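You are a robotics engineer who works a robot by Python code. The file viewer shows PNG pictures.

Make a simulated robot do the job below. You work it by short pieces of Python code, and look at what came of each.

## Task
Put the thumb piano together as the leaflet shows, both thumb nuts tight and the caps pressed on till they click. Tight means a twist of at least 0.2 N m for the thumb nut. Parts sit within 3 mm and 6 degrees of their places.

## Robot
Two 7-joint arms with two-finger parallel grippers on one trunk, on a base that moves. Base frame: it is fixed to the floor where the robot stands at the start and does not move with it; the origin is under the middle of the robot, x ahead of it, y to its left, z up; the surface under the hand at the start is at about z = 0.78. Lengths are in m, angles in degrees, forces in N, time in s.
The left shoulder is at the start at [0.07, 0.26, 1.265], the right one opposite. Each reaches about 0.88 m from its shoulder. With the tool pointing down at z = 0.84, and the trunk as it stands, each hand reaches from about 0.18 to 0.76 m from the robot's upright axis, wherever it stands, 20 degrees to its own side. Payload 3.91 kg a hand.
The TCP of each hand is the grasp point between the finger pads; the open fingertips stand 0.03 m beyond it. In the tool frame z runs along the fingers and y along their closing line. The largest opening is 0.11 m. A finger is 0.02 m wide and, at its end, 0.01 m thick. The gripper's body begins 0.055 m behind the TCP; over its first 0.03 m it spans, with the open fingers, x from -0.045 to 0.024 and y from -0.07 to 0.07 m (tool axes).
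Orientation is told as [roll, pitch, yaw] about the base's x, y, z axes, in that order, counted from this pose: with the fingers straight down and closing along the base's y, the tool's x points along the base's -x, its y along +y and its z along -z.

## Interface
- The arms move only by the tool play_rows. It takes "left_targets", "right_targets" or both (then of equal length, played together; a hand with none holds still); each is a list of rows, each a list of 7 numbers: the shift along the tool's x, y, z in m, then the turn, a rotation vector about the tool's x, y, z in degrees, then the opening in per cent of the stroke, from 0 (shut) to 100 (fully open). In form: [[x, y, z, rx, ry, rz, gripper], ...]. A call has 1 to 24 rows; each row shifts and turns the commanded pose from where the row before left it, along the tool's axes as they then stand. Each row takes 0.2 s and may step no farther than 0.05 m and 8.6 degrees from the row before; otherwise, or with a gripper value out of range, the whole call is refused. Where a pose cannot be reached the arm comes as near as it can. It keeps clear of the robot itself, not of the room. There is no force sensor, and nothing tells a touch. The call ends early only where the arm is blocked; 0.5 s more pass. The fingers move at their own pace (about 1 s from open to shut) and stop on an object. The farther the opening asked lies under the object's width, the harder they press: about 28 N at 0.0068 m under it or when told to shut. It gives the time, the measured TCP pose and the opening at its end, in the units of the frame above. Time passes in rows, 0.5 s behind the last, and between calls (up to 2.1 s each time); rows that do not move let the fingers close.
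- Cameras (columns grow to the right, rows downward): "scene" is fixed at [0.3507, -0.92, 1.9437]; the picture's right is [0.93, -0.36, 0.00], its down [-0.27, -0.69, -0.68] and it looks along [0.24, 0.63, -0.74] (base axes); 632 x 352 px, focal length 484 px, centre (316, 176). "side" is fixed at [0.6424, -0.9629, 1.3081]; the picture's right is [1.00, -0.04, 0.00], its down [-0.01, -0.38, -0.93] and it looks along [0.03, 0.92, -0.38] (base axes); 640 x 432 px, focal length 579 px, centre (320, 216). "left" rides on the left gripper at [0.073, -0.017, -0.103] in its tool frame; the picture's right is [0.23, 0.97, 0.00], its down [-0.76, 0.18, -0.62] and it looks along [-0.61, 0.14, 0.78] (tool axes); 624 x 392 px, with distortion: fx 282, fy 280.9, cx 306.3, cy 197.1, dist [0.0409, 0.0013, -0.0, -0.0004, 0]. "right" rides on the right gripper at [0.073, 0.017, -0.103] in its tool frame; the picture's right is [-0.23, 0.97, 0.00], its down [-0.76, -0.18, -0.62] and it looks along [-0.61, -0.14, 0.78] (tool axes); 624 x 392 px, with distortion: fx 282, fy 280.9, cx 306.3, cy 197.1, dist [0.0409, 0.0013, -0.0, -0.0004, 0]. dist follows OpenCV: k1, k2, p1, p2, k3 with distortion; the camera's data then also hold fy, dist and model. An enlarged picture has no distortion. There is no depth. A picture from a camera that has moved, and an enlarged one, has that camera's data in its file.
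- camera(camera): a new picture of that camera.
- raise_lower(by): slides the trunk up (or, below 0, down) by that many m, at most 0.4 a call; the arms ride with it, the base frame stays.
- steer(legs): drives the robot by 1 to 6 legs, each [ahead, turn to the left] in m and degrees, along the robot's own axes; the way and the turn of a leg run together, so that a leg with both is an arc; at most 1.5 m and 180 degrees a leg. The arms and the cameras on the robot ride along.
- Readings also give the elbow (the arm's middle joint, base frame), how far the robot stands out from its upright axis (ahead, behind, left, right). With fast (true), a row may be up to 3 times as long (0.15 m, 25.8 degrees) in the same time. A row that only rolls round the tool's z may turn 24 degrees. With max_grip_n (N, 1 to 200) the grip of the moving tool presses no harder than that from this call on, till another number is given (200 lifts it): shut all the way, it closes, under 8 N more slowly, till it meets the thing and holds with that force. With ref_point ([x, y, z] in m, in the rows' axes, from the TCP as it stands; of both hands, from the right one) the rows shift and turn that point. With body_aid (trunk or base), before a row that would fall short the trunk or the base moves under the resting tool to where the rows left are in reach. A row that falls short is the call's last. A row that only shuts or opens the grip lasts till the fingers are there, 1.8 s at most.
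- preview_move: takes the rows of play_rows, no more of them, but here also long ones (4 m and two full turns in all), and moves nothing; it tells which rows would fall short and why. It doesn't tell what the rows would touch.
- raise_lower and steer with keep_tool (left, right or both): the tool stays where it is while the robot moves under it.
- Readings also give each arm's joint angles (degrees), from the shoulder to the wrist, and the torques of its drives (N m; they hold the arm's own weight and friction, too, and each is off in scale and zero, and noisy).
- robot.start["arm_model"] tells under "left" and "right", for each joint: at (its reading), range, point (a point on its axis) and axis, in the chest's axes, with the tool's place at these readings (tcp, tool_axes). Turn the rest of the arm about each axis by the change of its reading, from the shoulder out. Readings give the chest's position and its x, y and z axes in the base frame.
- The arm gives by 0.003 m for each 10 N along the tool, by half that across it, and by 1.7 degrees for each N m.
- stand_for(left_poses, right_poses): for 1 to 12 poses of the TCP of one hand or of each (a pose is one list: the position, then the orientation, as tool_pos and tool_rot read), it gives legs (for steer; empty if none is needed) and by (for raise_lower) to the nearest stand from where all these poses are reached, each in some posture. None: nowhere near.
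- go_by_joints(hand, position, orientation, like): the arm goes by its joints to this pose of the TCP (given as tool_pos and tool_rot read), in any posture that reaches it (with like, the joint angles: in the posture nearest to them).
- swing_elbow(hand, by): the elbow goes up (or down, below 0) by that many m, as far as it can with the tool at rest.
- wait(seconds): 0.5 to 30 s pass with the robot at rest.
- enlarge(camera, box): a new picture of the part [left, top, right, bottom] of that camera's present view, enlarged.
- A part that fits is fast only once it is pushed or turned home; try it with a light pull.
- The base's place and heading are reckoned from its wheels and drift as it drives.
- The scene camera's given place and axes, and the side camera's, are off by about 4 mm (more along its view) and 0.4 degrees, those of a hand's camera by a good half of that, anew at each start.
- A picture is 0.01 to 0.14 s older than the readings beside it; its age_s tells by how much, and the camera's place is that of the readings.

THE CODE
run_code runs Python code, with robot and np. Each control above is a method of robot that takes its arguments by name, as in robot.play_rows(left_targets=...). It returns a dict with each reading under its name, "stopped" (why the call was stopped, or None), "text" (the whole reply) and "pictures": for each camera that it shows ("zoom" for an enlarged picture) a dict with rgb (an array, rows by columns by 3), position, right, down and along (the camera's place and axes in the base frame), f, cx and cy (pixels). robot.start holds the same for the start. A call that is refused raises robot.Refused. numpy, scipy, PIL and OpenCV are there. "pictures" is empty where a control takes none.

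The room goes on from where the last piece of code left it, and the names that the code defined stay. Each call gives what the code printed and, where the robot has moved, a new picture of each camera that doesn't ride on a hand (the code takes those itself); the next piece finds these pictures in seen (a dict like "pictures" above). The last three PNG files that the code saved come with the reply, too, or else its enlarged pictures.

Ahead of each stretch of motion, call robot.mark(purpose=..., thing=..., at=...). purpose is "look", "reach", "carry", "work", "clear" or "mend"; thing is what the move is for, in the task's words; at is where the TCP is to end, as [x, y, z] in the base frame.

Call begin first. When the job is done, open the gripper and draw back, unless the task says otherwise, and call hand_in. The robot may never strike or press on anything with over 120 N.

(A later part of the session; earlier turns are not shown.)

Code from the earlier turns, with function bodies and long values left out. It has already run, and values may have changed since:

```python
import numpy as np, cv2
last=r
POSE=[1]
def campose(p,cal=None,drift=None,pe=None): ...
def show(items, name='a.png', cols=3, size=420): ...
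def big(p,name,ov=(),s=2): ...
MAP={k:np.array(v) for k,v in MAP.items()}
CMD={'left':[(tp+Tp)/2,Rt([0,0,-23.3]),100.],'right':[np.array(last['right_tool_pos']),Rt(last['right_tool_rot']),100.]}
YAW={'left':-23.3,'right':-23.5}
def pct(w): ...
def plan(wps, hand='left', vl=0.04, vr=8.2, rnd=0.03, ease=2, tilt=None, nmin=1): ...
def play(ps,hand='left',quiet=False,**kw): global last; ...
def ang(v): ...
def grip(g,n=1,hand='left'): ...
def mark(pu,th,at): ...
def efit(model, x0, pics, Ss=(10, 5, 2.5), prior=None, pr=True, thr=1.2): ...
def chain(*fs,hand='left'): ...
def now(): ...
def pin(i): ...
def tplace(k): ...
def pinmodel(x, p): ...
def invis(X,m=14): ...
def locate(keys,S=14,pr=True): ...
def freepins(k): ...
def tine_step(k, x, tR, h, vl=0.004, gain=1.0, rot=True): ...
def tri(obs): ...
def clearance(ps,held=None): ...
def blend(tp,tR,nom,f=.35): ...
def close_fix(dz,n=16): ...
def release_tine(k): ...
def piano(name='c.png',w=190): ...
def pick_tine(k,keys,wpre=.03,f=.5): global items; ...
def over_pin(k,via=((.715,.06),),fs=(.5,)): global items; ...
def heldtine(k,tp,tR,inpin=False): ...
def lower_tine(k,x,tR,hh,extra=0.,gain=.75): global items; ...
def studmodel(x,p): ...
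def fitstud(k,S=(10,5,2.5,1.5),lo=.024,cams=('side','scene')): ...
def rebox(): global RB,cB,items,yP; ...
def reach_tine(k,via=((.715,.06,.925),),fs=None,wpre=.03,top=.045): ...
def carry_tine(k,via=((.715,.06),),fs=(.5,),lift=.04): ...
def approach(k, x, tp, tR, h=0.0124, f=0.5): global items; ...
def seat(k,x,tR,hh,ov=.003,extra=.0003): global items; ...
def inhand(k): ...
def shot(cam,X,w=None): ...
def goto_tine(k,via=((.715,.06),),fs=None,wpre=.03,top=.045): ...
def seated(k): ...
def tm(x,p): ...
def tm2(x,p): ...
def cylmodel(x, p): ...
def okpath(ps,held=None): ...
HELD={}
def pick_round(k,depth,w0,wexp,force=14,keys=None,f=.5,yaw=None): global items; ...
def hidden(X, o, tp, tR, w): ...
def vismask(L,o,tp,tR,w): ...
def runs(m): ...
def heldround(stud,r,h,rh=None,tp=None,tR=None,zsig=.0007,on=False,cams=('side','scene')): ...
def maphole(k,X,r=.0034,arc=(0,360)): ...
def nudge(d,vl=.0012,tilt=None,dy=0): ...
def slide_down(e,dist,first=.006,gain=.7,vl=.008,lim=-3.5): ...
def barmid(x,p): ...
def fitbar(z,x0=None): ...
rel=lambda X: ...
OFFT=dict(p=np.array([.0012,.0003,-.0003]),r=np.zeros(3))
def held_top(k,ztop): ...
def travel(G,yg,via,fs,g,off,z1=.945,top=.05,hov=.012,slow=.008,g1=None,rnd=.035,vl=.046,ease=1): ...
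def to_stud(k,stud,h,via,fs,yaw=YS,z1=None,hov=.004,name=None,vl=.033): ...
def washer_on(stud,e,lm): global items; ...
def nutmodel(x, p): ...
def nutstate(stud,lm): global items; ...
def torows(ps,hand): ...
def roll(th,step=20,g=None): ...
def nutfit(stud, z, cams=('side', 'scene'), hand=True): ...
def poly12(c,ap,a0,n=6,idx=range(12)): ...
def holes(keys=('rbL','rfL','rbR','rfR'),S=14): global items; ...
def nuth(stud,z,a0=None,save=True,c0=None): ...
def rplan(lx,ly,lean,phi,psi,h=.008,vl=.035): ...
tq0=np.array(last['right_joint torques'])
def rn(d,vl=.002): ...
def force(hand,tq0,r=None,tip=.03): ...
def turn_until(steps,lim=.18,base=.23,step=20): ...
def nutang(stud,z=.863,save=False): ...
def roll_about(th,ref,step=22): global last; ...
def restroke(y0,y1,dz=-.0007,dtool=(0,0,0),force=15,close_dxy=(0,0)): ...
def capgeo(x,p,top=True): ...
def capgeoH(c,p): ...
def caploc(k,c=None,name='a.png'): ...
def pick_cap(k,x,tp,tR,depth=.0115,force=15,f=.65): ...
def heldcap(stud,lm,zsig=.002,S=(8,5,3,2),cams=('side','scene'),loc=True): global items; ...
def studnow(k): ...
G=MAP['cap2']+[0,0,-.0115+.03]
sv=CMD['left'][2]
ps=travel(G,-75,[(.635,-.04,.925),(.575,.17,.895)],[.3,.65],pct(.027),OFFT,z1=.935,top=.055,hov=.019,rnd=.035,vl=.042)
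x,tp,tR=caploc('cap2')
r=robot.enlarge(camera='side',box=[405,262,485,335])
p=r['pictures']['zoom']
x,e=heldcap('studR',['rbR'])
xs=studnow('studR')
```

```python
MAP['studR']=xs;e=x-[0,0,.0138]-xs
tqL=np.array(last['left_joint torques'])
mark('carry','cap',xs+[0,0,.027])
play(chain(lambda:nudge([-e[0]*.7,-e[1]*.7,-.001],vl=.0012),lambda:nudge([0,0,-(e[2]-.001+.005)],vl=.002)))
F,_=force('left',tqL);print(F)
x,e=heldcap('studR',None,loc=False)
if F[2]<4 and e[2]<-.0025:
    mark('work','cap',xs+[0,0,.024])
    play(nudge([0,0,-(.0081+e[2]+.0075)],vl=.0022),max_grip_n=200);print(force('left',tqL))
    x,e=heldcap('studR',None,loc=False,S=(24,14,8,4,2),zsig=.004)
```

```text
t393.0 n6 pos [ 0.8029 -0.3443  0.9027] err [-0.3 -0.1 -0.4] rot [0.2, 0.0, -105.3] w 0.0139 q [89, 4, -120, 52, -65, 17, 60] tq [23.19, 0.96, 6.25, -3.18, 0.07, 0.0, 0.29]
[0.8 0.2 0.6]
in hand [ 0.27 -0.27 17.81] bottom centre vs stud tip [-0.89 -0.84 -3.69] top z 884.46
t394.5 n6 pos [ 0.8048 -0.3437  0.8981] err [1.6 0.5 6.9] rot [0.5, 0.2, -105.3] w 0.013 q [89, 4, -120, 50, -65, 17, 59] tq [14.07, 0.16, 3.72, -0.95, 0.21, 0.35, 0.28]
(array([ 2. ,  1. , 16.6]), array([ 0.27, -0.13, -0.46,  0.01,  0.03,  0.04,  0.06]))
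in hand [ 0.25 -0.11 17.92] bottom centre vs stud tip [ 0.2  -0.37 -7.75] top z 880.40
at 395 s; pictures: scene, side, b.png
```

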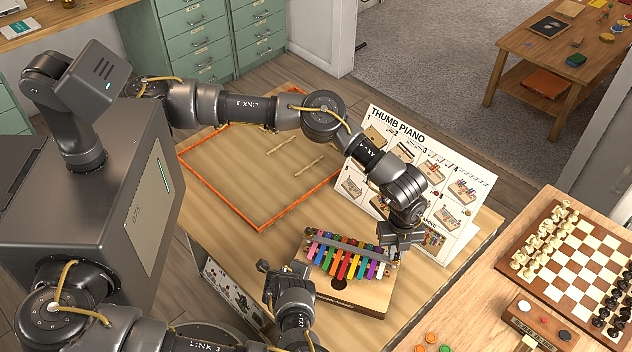

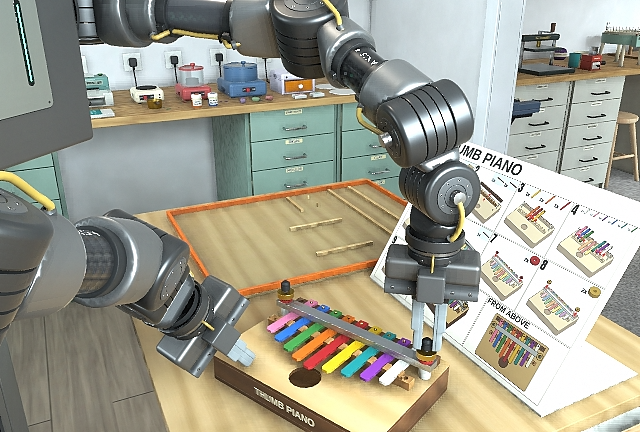

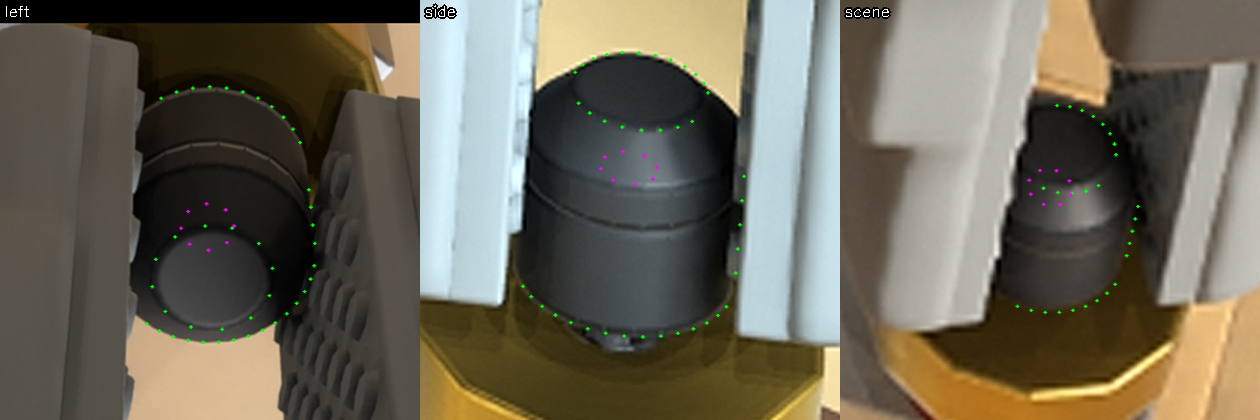

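```python
play(nudge([0,0,-.002],vl=.002));F,_=force('left',tqL);print(F)
x,e=heldcap('studR',None,loc=False,S=(14,8,4,2),zsig=.004)
play(nudge([0,0,min(.007,F[2]*.0003-.0003)],vl=.003));print(force('left',tqL))
play(nudge([0,0,.0035],vl=.0015),max_grip_n=4);print(force('left',tqL))
x,e=heldcap('studR',None,loc=False,S=(30,14,8,4,2),zsig=.005)
```

```text
t395.2 n2 pos [ 0.8048 -0.3437  0.8976] err [1.6 0.5 8.4] rot [0.4, 0.1, -105.3] w 0.013 q [89, 4, -120, 50, -65, 17, 59] tq [12.87, -0.4, 3.07, -1.36, 0.27, 0.26, 0.22]
[ 1.4  1.2 19.1]
in hand [ 0.3  -0.14 17.5 ] bottom centre vs stud tip [ 0.16 -0.38 -7.8 ] top z 880.35
t395.8 n2 pos [ 0.804  -0.3421  0.898 ] err [0.8 2.1 3.4] rot [0.2, 0.0, -105.4] w 0.0129 q [89, 4, -120, 50, -65, 18, 59] tq [19.04, 0.11, 4.77, -2.52, 0.19, -0.05, 0.29]
(array([0.6, 0.7, 8.5]), array([ 0.08, -0.8 , -0.33, -0.3 , -0.03, -0.02,  0.07]))
t396.5 n3 pos [ 0.8039 -0.342   0.8976] err [ 0.7  2.2 -0.5] rot [0.3, 0.1, -105.4] w 0.0136 q [89, 4, -120, 50, -65, 17, 59] tq [23.19, 0.67, 5.74, -2.76, -0.22, 0.01, 0.29]
(array([ 1.4, -0.6,  0.5]), array([ 0.11, -0.57, -0.18,  0.02, -0.03, -0.05,  0.07]))
in hand [-0.27  0.41 17.78] bottom centre vs stud tip [ 0.17  0.53 -8.4 ] top z 879.75
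at 397 s; pictures: scene, side, b.png
```

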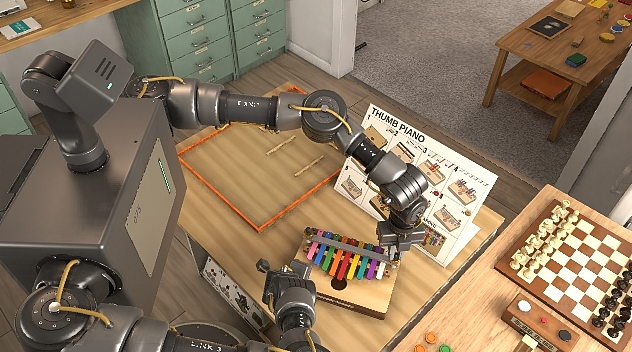

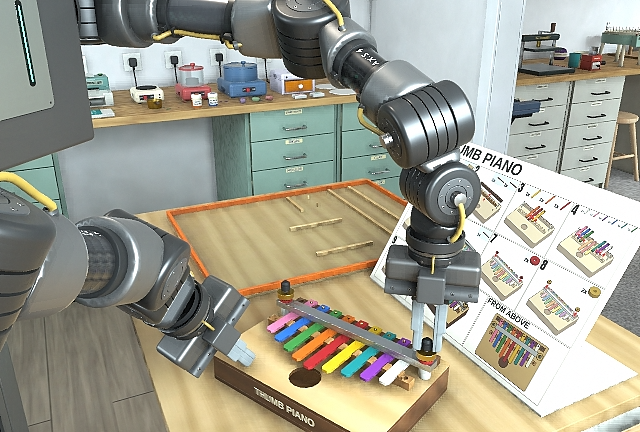

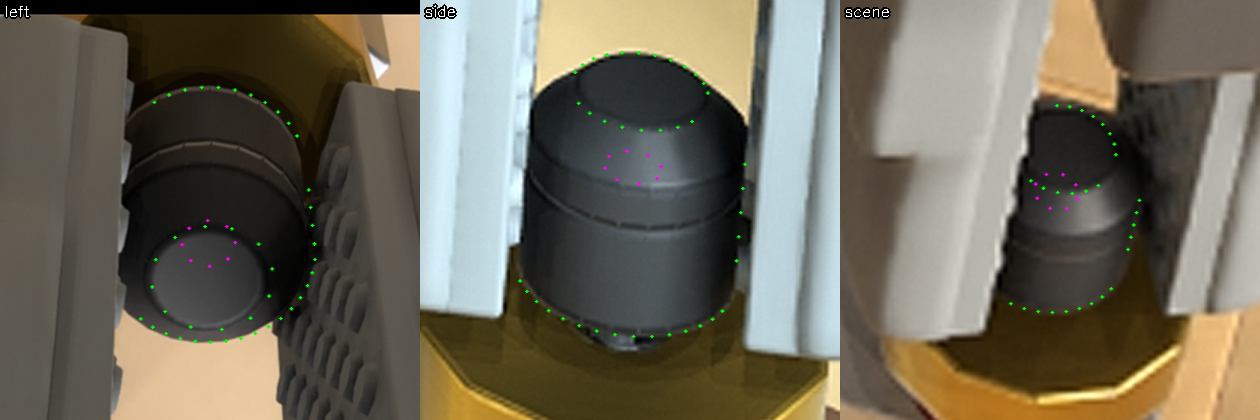

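```python
play(nudge([0,0,.003],vl=.0015));print(force('left',tqL))
x,e=heldcap('studR',None,loc=False,S=(30,14,8,4,2),zsig=.005)
```

```text
t397.2 n3 pos [ 0.8038 -0.3419  0.8976] err [ 0.6  2.3 -3.5] rot [0.3, 0.1, -105.4] w 0.0136 q [89, 4, -120, 51, -65, 17, 59] tq [25.51, 0.67, 6.78, -2.42, -0.77, 0.51, 0.27]
(array([ 4.1, -1.9, -5.8]), array([ 0.02, -0.27,  0.02,  0.09, -0.02, -0.05,  0.05]))
in hand [-0.28  0.47 17.83] bottom centre vs stud tip [ 0.14  0.58 -8.43] top z 879.72
at 397 s; pictures: scene, side, b.png
```

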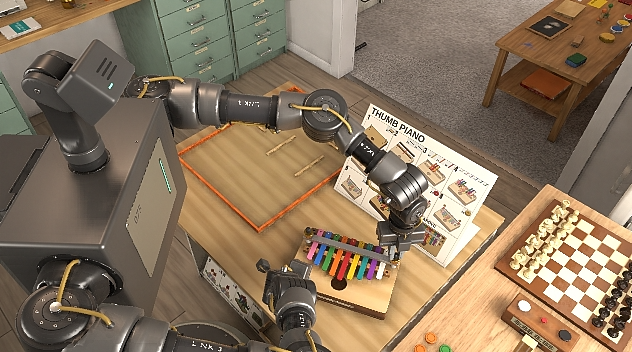

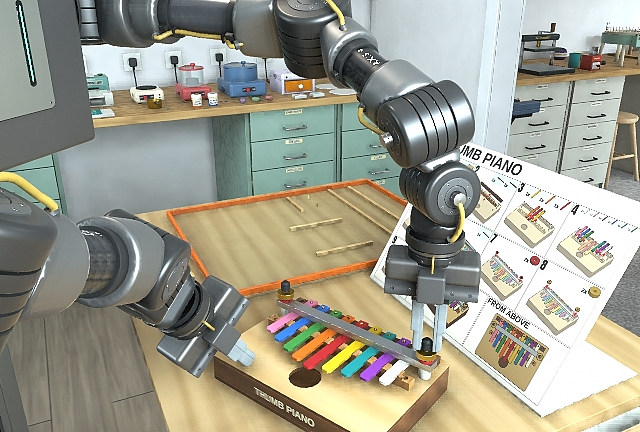

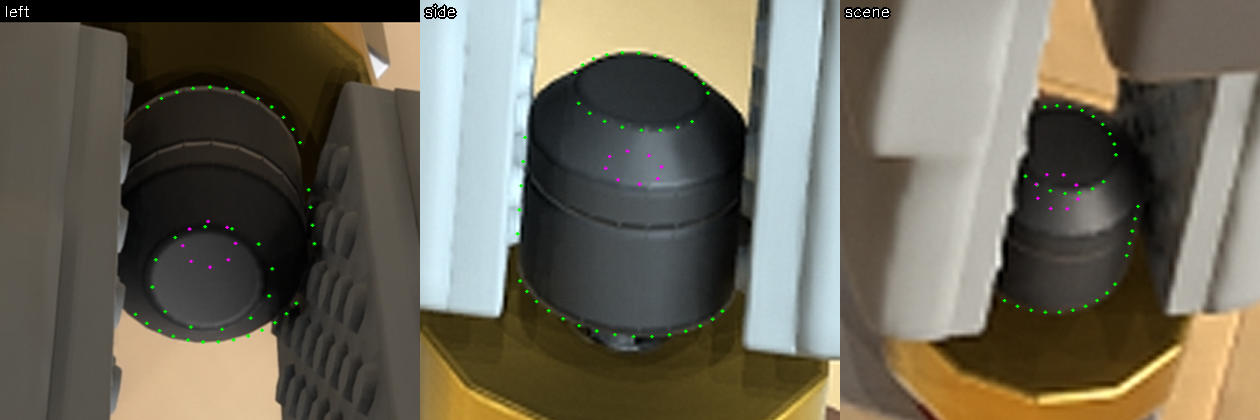

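```python
pL,RL,_=CMD['left'];pR,RR_,_=CMD['right']
endL=np.array([.70,-.16,1.03]);endR=np.array([.49,-.40,1.03])
sv=CMD['left'][2];CMD['left'][2]=pct(.032)
def mk(n): 
    a=plan([(pL+[0,0,.06],YAW['left'],pct(.04)),(endL,-85,100)],vl=.035,rnd=.03,nmin=n)
    b=plan([(pR+[-.005,-.005,.07],YAW['right'],0),(endR,-50,100)],hand='right',tilt=(22,0),vl=.035,rnd=.025,nmin=n)
    return a,b
a,b=mk(1);a,b=mk(max(len(a),len(b)));CMD['left'][2]=sv
print(len(a),len(b));clearance(a)
r=robot.preview_move(left_targets=torows(a,'left'),right_targets=torows(b,'right'));print(r['text'])
assert 'every row' in r['text']
mark('clear','cap',endL);play(grip(pct(.032)),quiet=True,max_grip_n=200)
r=robot.play_rows(left_targets=torows(a,'left'),right_targets=torows(b,'right'));last=r;print(r['text'])
CMD['left']=list(a[-1][:3]);YAW['left']=a[-1][3];CMD['right']=list(b[-1][:3]);YAW['right']=b[-1][3];POSE[0]+=1
p=robot.enlarge(camera='side',box=[250,268,460,410])['pictures']['zoom'];big(p,'a.png',[],2)
p=robot.enlarge(camera='scene',box=[280,215,420,295])['pictures']['zoom'];big(p,'b.png',[],2)
```

```text
10 10
leaflet clearance 0.132 at row 0 of 10
every row is in reach
time: 401.1
left_tool_pos: [0.7024, -0.1586, 1.0264]
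left_tool_rot: [0.1, -0.1, -85.2]
left_gripper_width: 0.1097
left_joint angles: [109.3, 38.6, -115.0, 115.5, -72.1, 8.1, 103.1]
left_joint torques: [17.51, -1.93, 8.29, -2.57, -0.02, -0.16, 0.22]
left_elbow: [0.6805, 0.0697, 1.3573]
right_tool_pos: [0.4907, -0.3973, 1.0283]
right_tool_rot: [22.0, 0.2, -49.6]
right_gripper_width: 0.1101
right_joint angles: [106.5, 12.3, -108.3, 134.7, -55.7, -16.8, -125.3]
right_joint torques: [18.97, 0.0, 6.62, -0.02, 0.52, 0.03, 0.44]
right_elbow: [0.4273, -0.6798, 1.368]
left joints allow a turn about the tool's z of: [280.0, -70.0]
right joints allow a turn about the tool's z of: [290.0, -40.0]
trunk travel left (down, up): [-0.779, 0.161]
robot x, y, heading: [0.1509, -0.2229, -23.2]
stands out: [0.545, 0.284, 0.551, 0.391]
chest position: [0.154, -0.2209, 1.2697]
chest axes: [[0.9178, -0.397, -0.0003], [0.397, 0.9178, 0.0001], [0.0002, -0.0002, 1.0]]
at 401 s; pictures: scene, side, a.png, b.png
```

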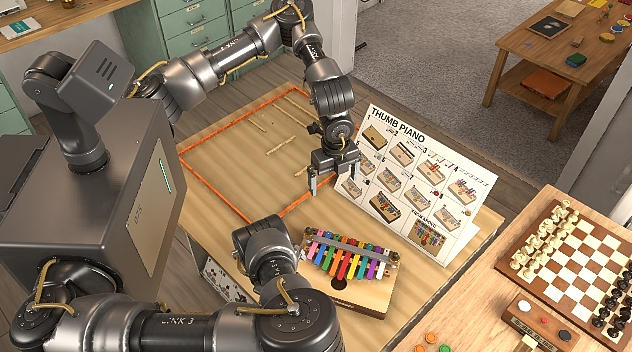

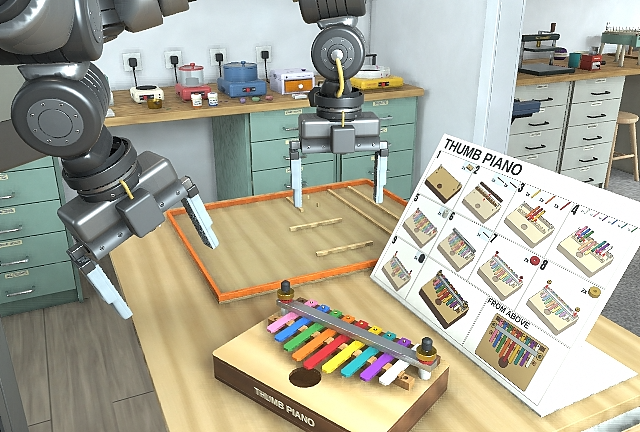

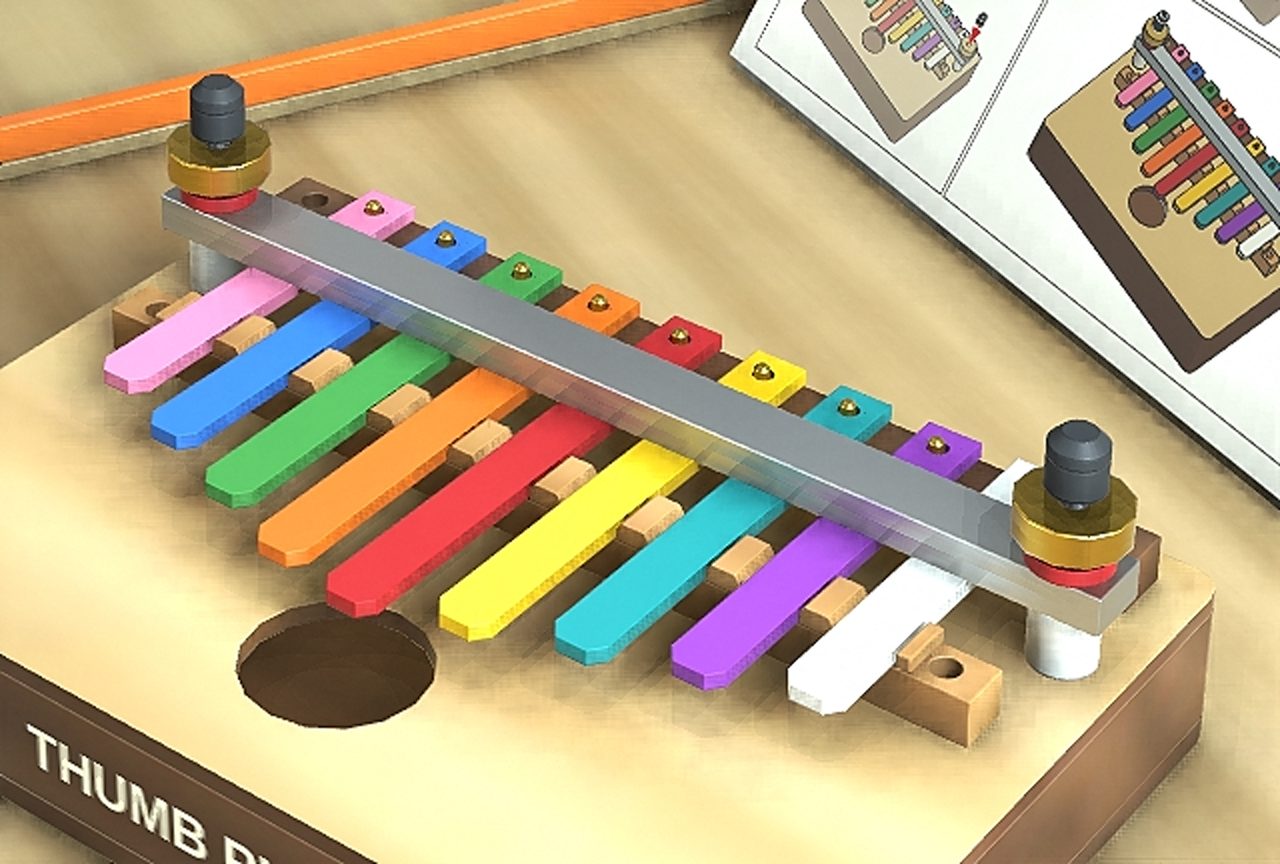

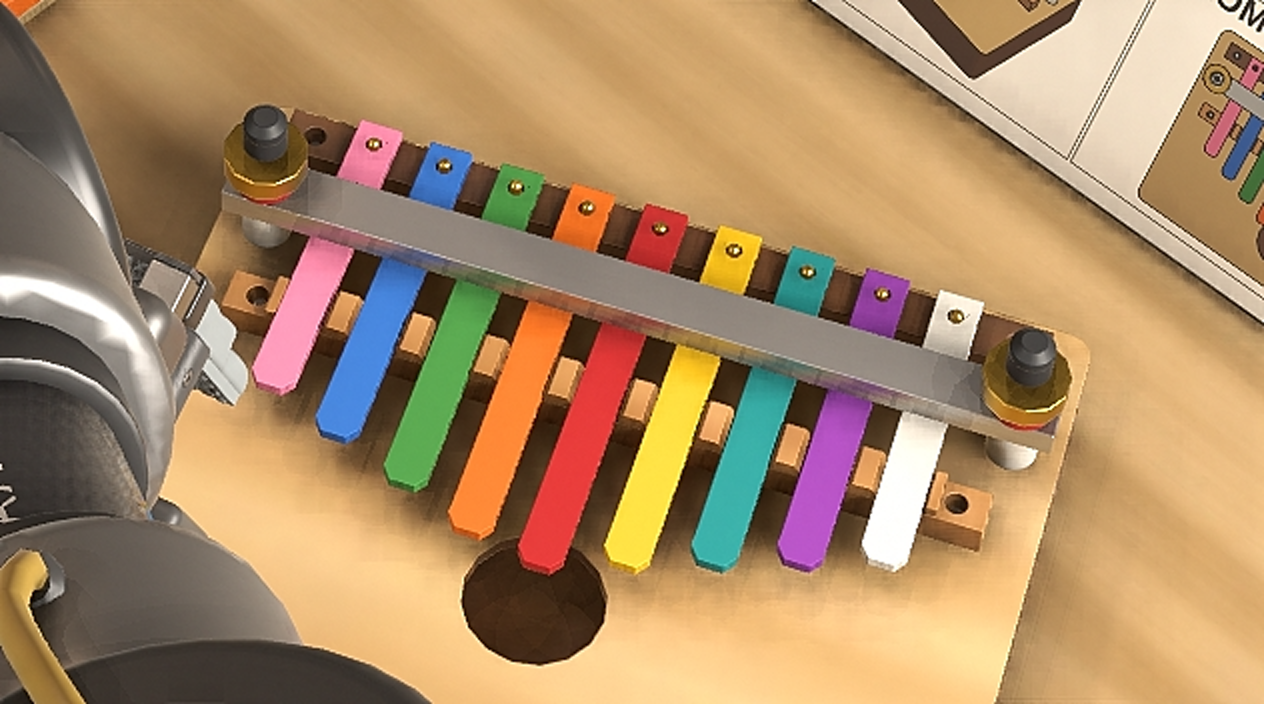

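```python
its=[]
for k,a0 in(('studL',7.8),('studR',15.9)):
    c=np.r_[MAP[k][:2],.880];ps=[shot(cam,c-[0,0,.012],60) for cam in('side','scene')]
    x=efit(capgeo,c,ps,(10,5,3,2),prior=[.002,.002,.002],thr=.5,pr=False)
    def m(y,p):
        o,_=campose(p);ac=ang(o-y[:3]);a=a0+90+np.degrees(y[3]);near=[i for i in range(12) if abs((a0+90+30*i-ac+180)%360-180)<70]
        return poly12(np.array(y[:3])-[0,0,.0002],.013,a,6,near)+poly12(np.array(y[:3])-[0,0,.0078],.013,a,6,near)
    y=efit(m,np.r_[x[:2],.863,0],ps,(6,3,2),prior=[.0003,.0003,.002,.2],pr=False)
    print(k,'cap top %.2f'%(x[2]*1000),'xy',((x[:2]-MAP[k][:2])*1000).round(2),'nut top %.2f'%(y[2]*1000),'nut turned since %.1f'%np.degrees(y[3]))
    its+=[(p,x-[0,0,.016],170 if p['cam']=='side' else 110,[np.vstack(capgeo(x,p))[::3],np.vstack(m(y,p))[::2]],k) for p in ps]
show(its,'a.png',4,340)
p=robot.enlarge(camera='side',box=[160,170,420,310])['pictures']['zoom'];big(p,'b.png',[],1.6)
```

```text
studL cap top 879.94 xy [0.1  0.38] nut top 863.20 nut turned since -0.5
studR cap top 879.99 xy [0.37 0.49] nut top 862.44 nut turned since -1.8
at 401 s; pictures: a.png, b.png
```

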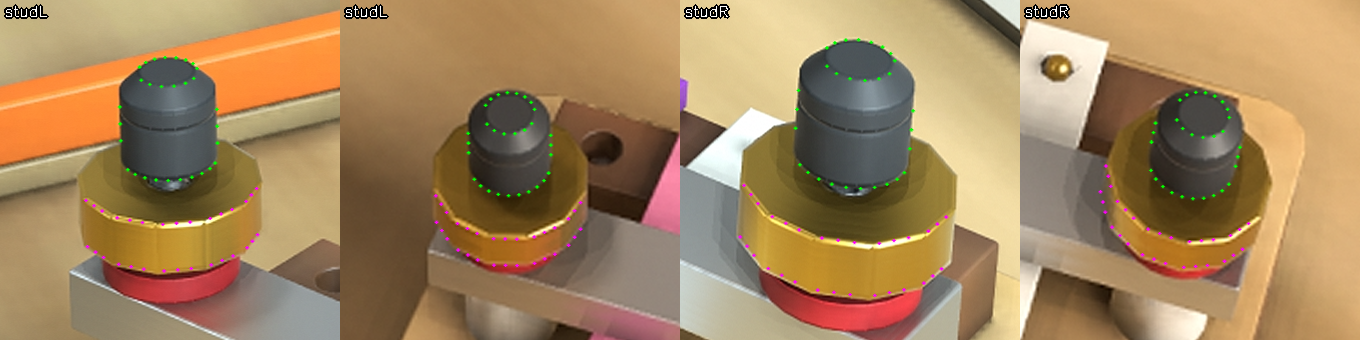

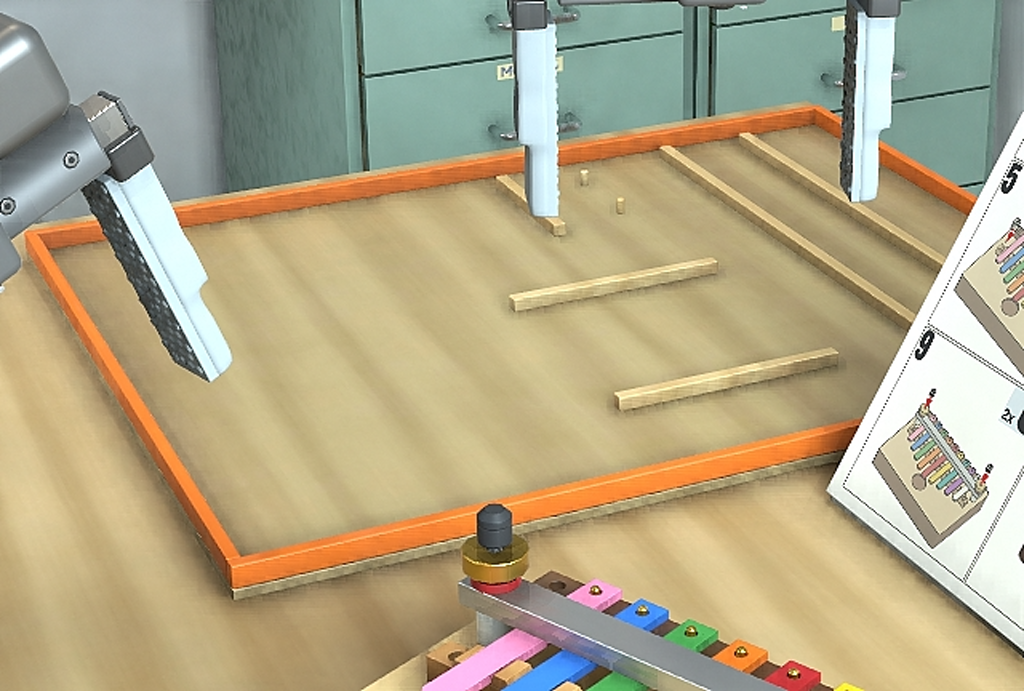

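Request:
hand_in()

```text
Handed in.
```

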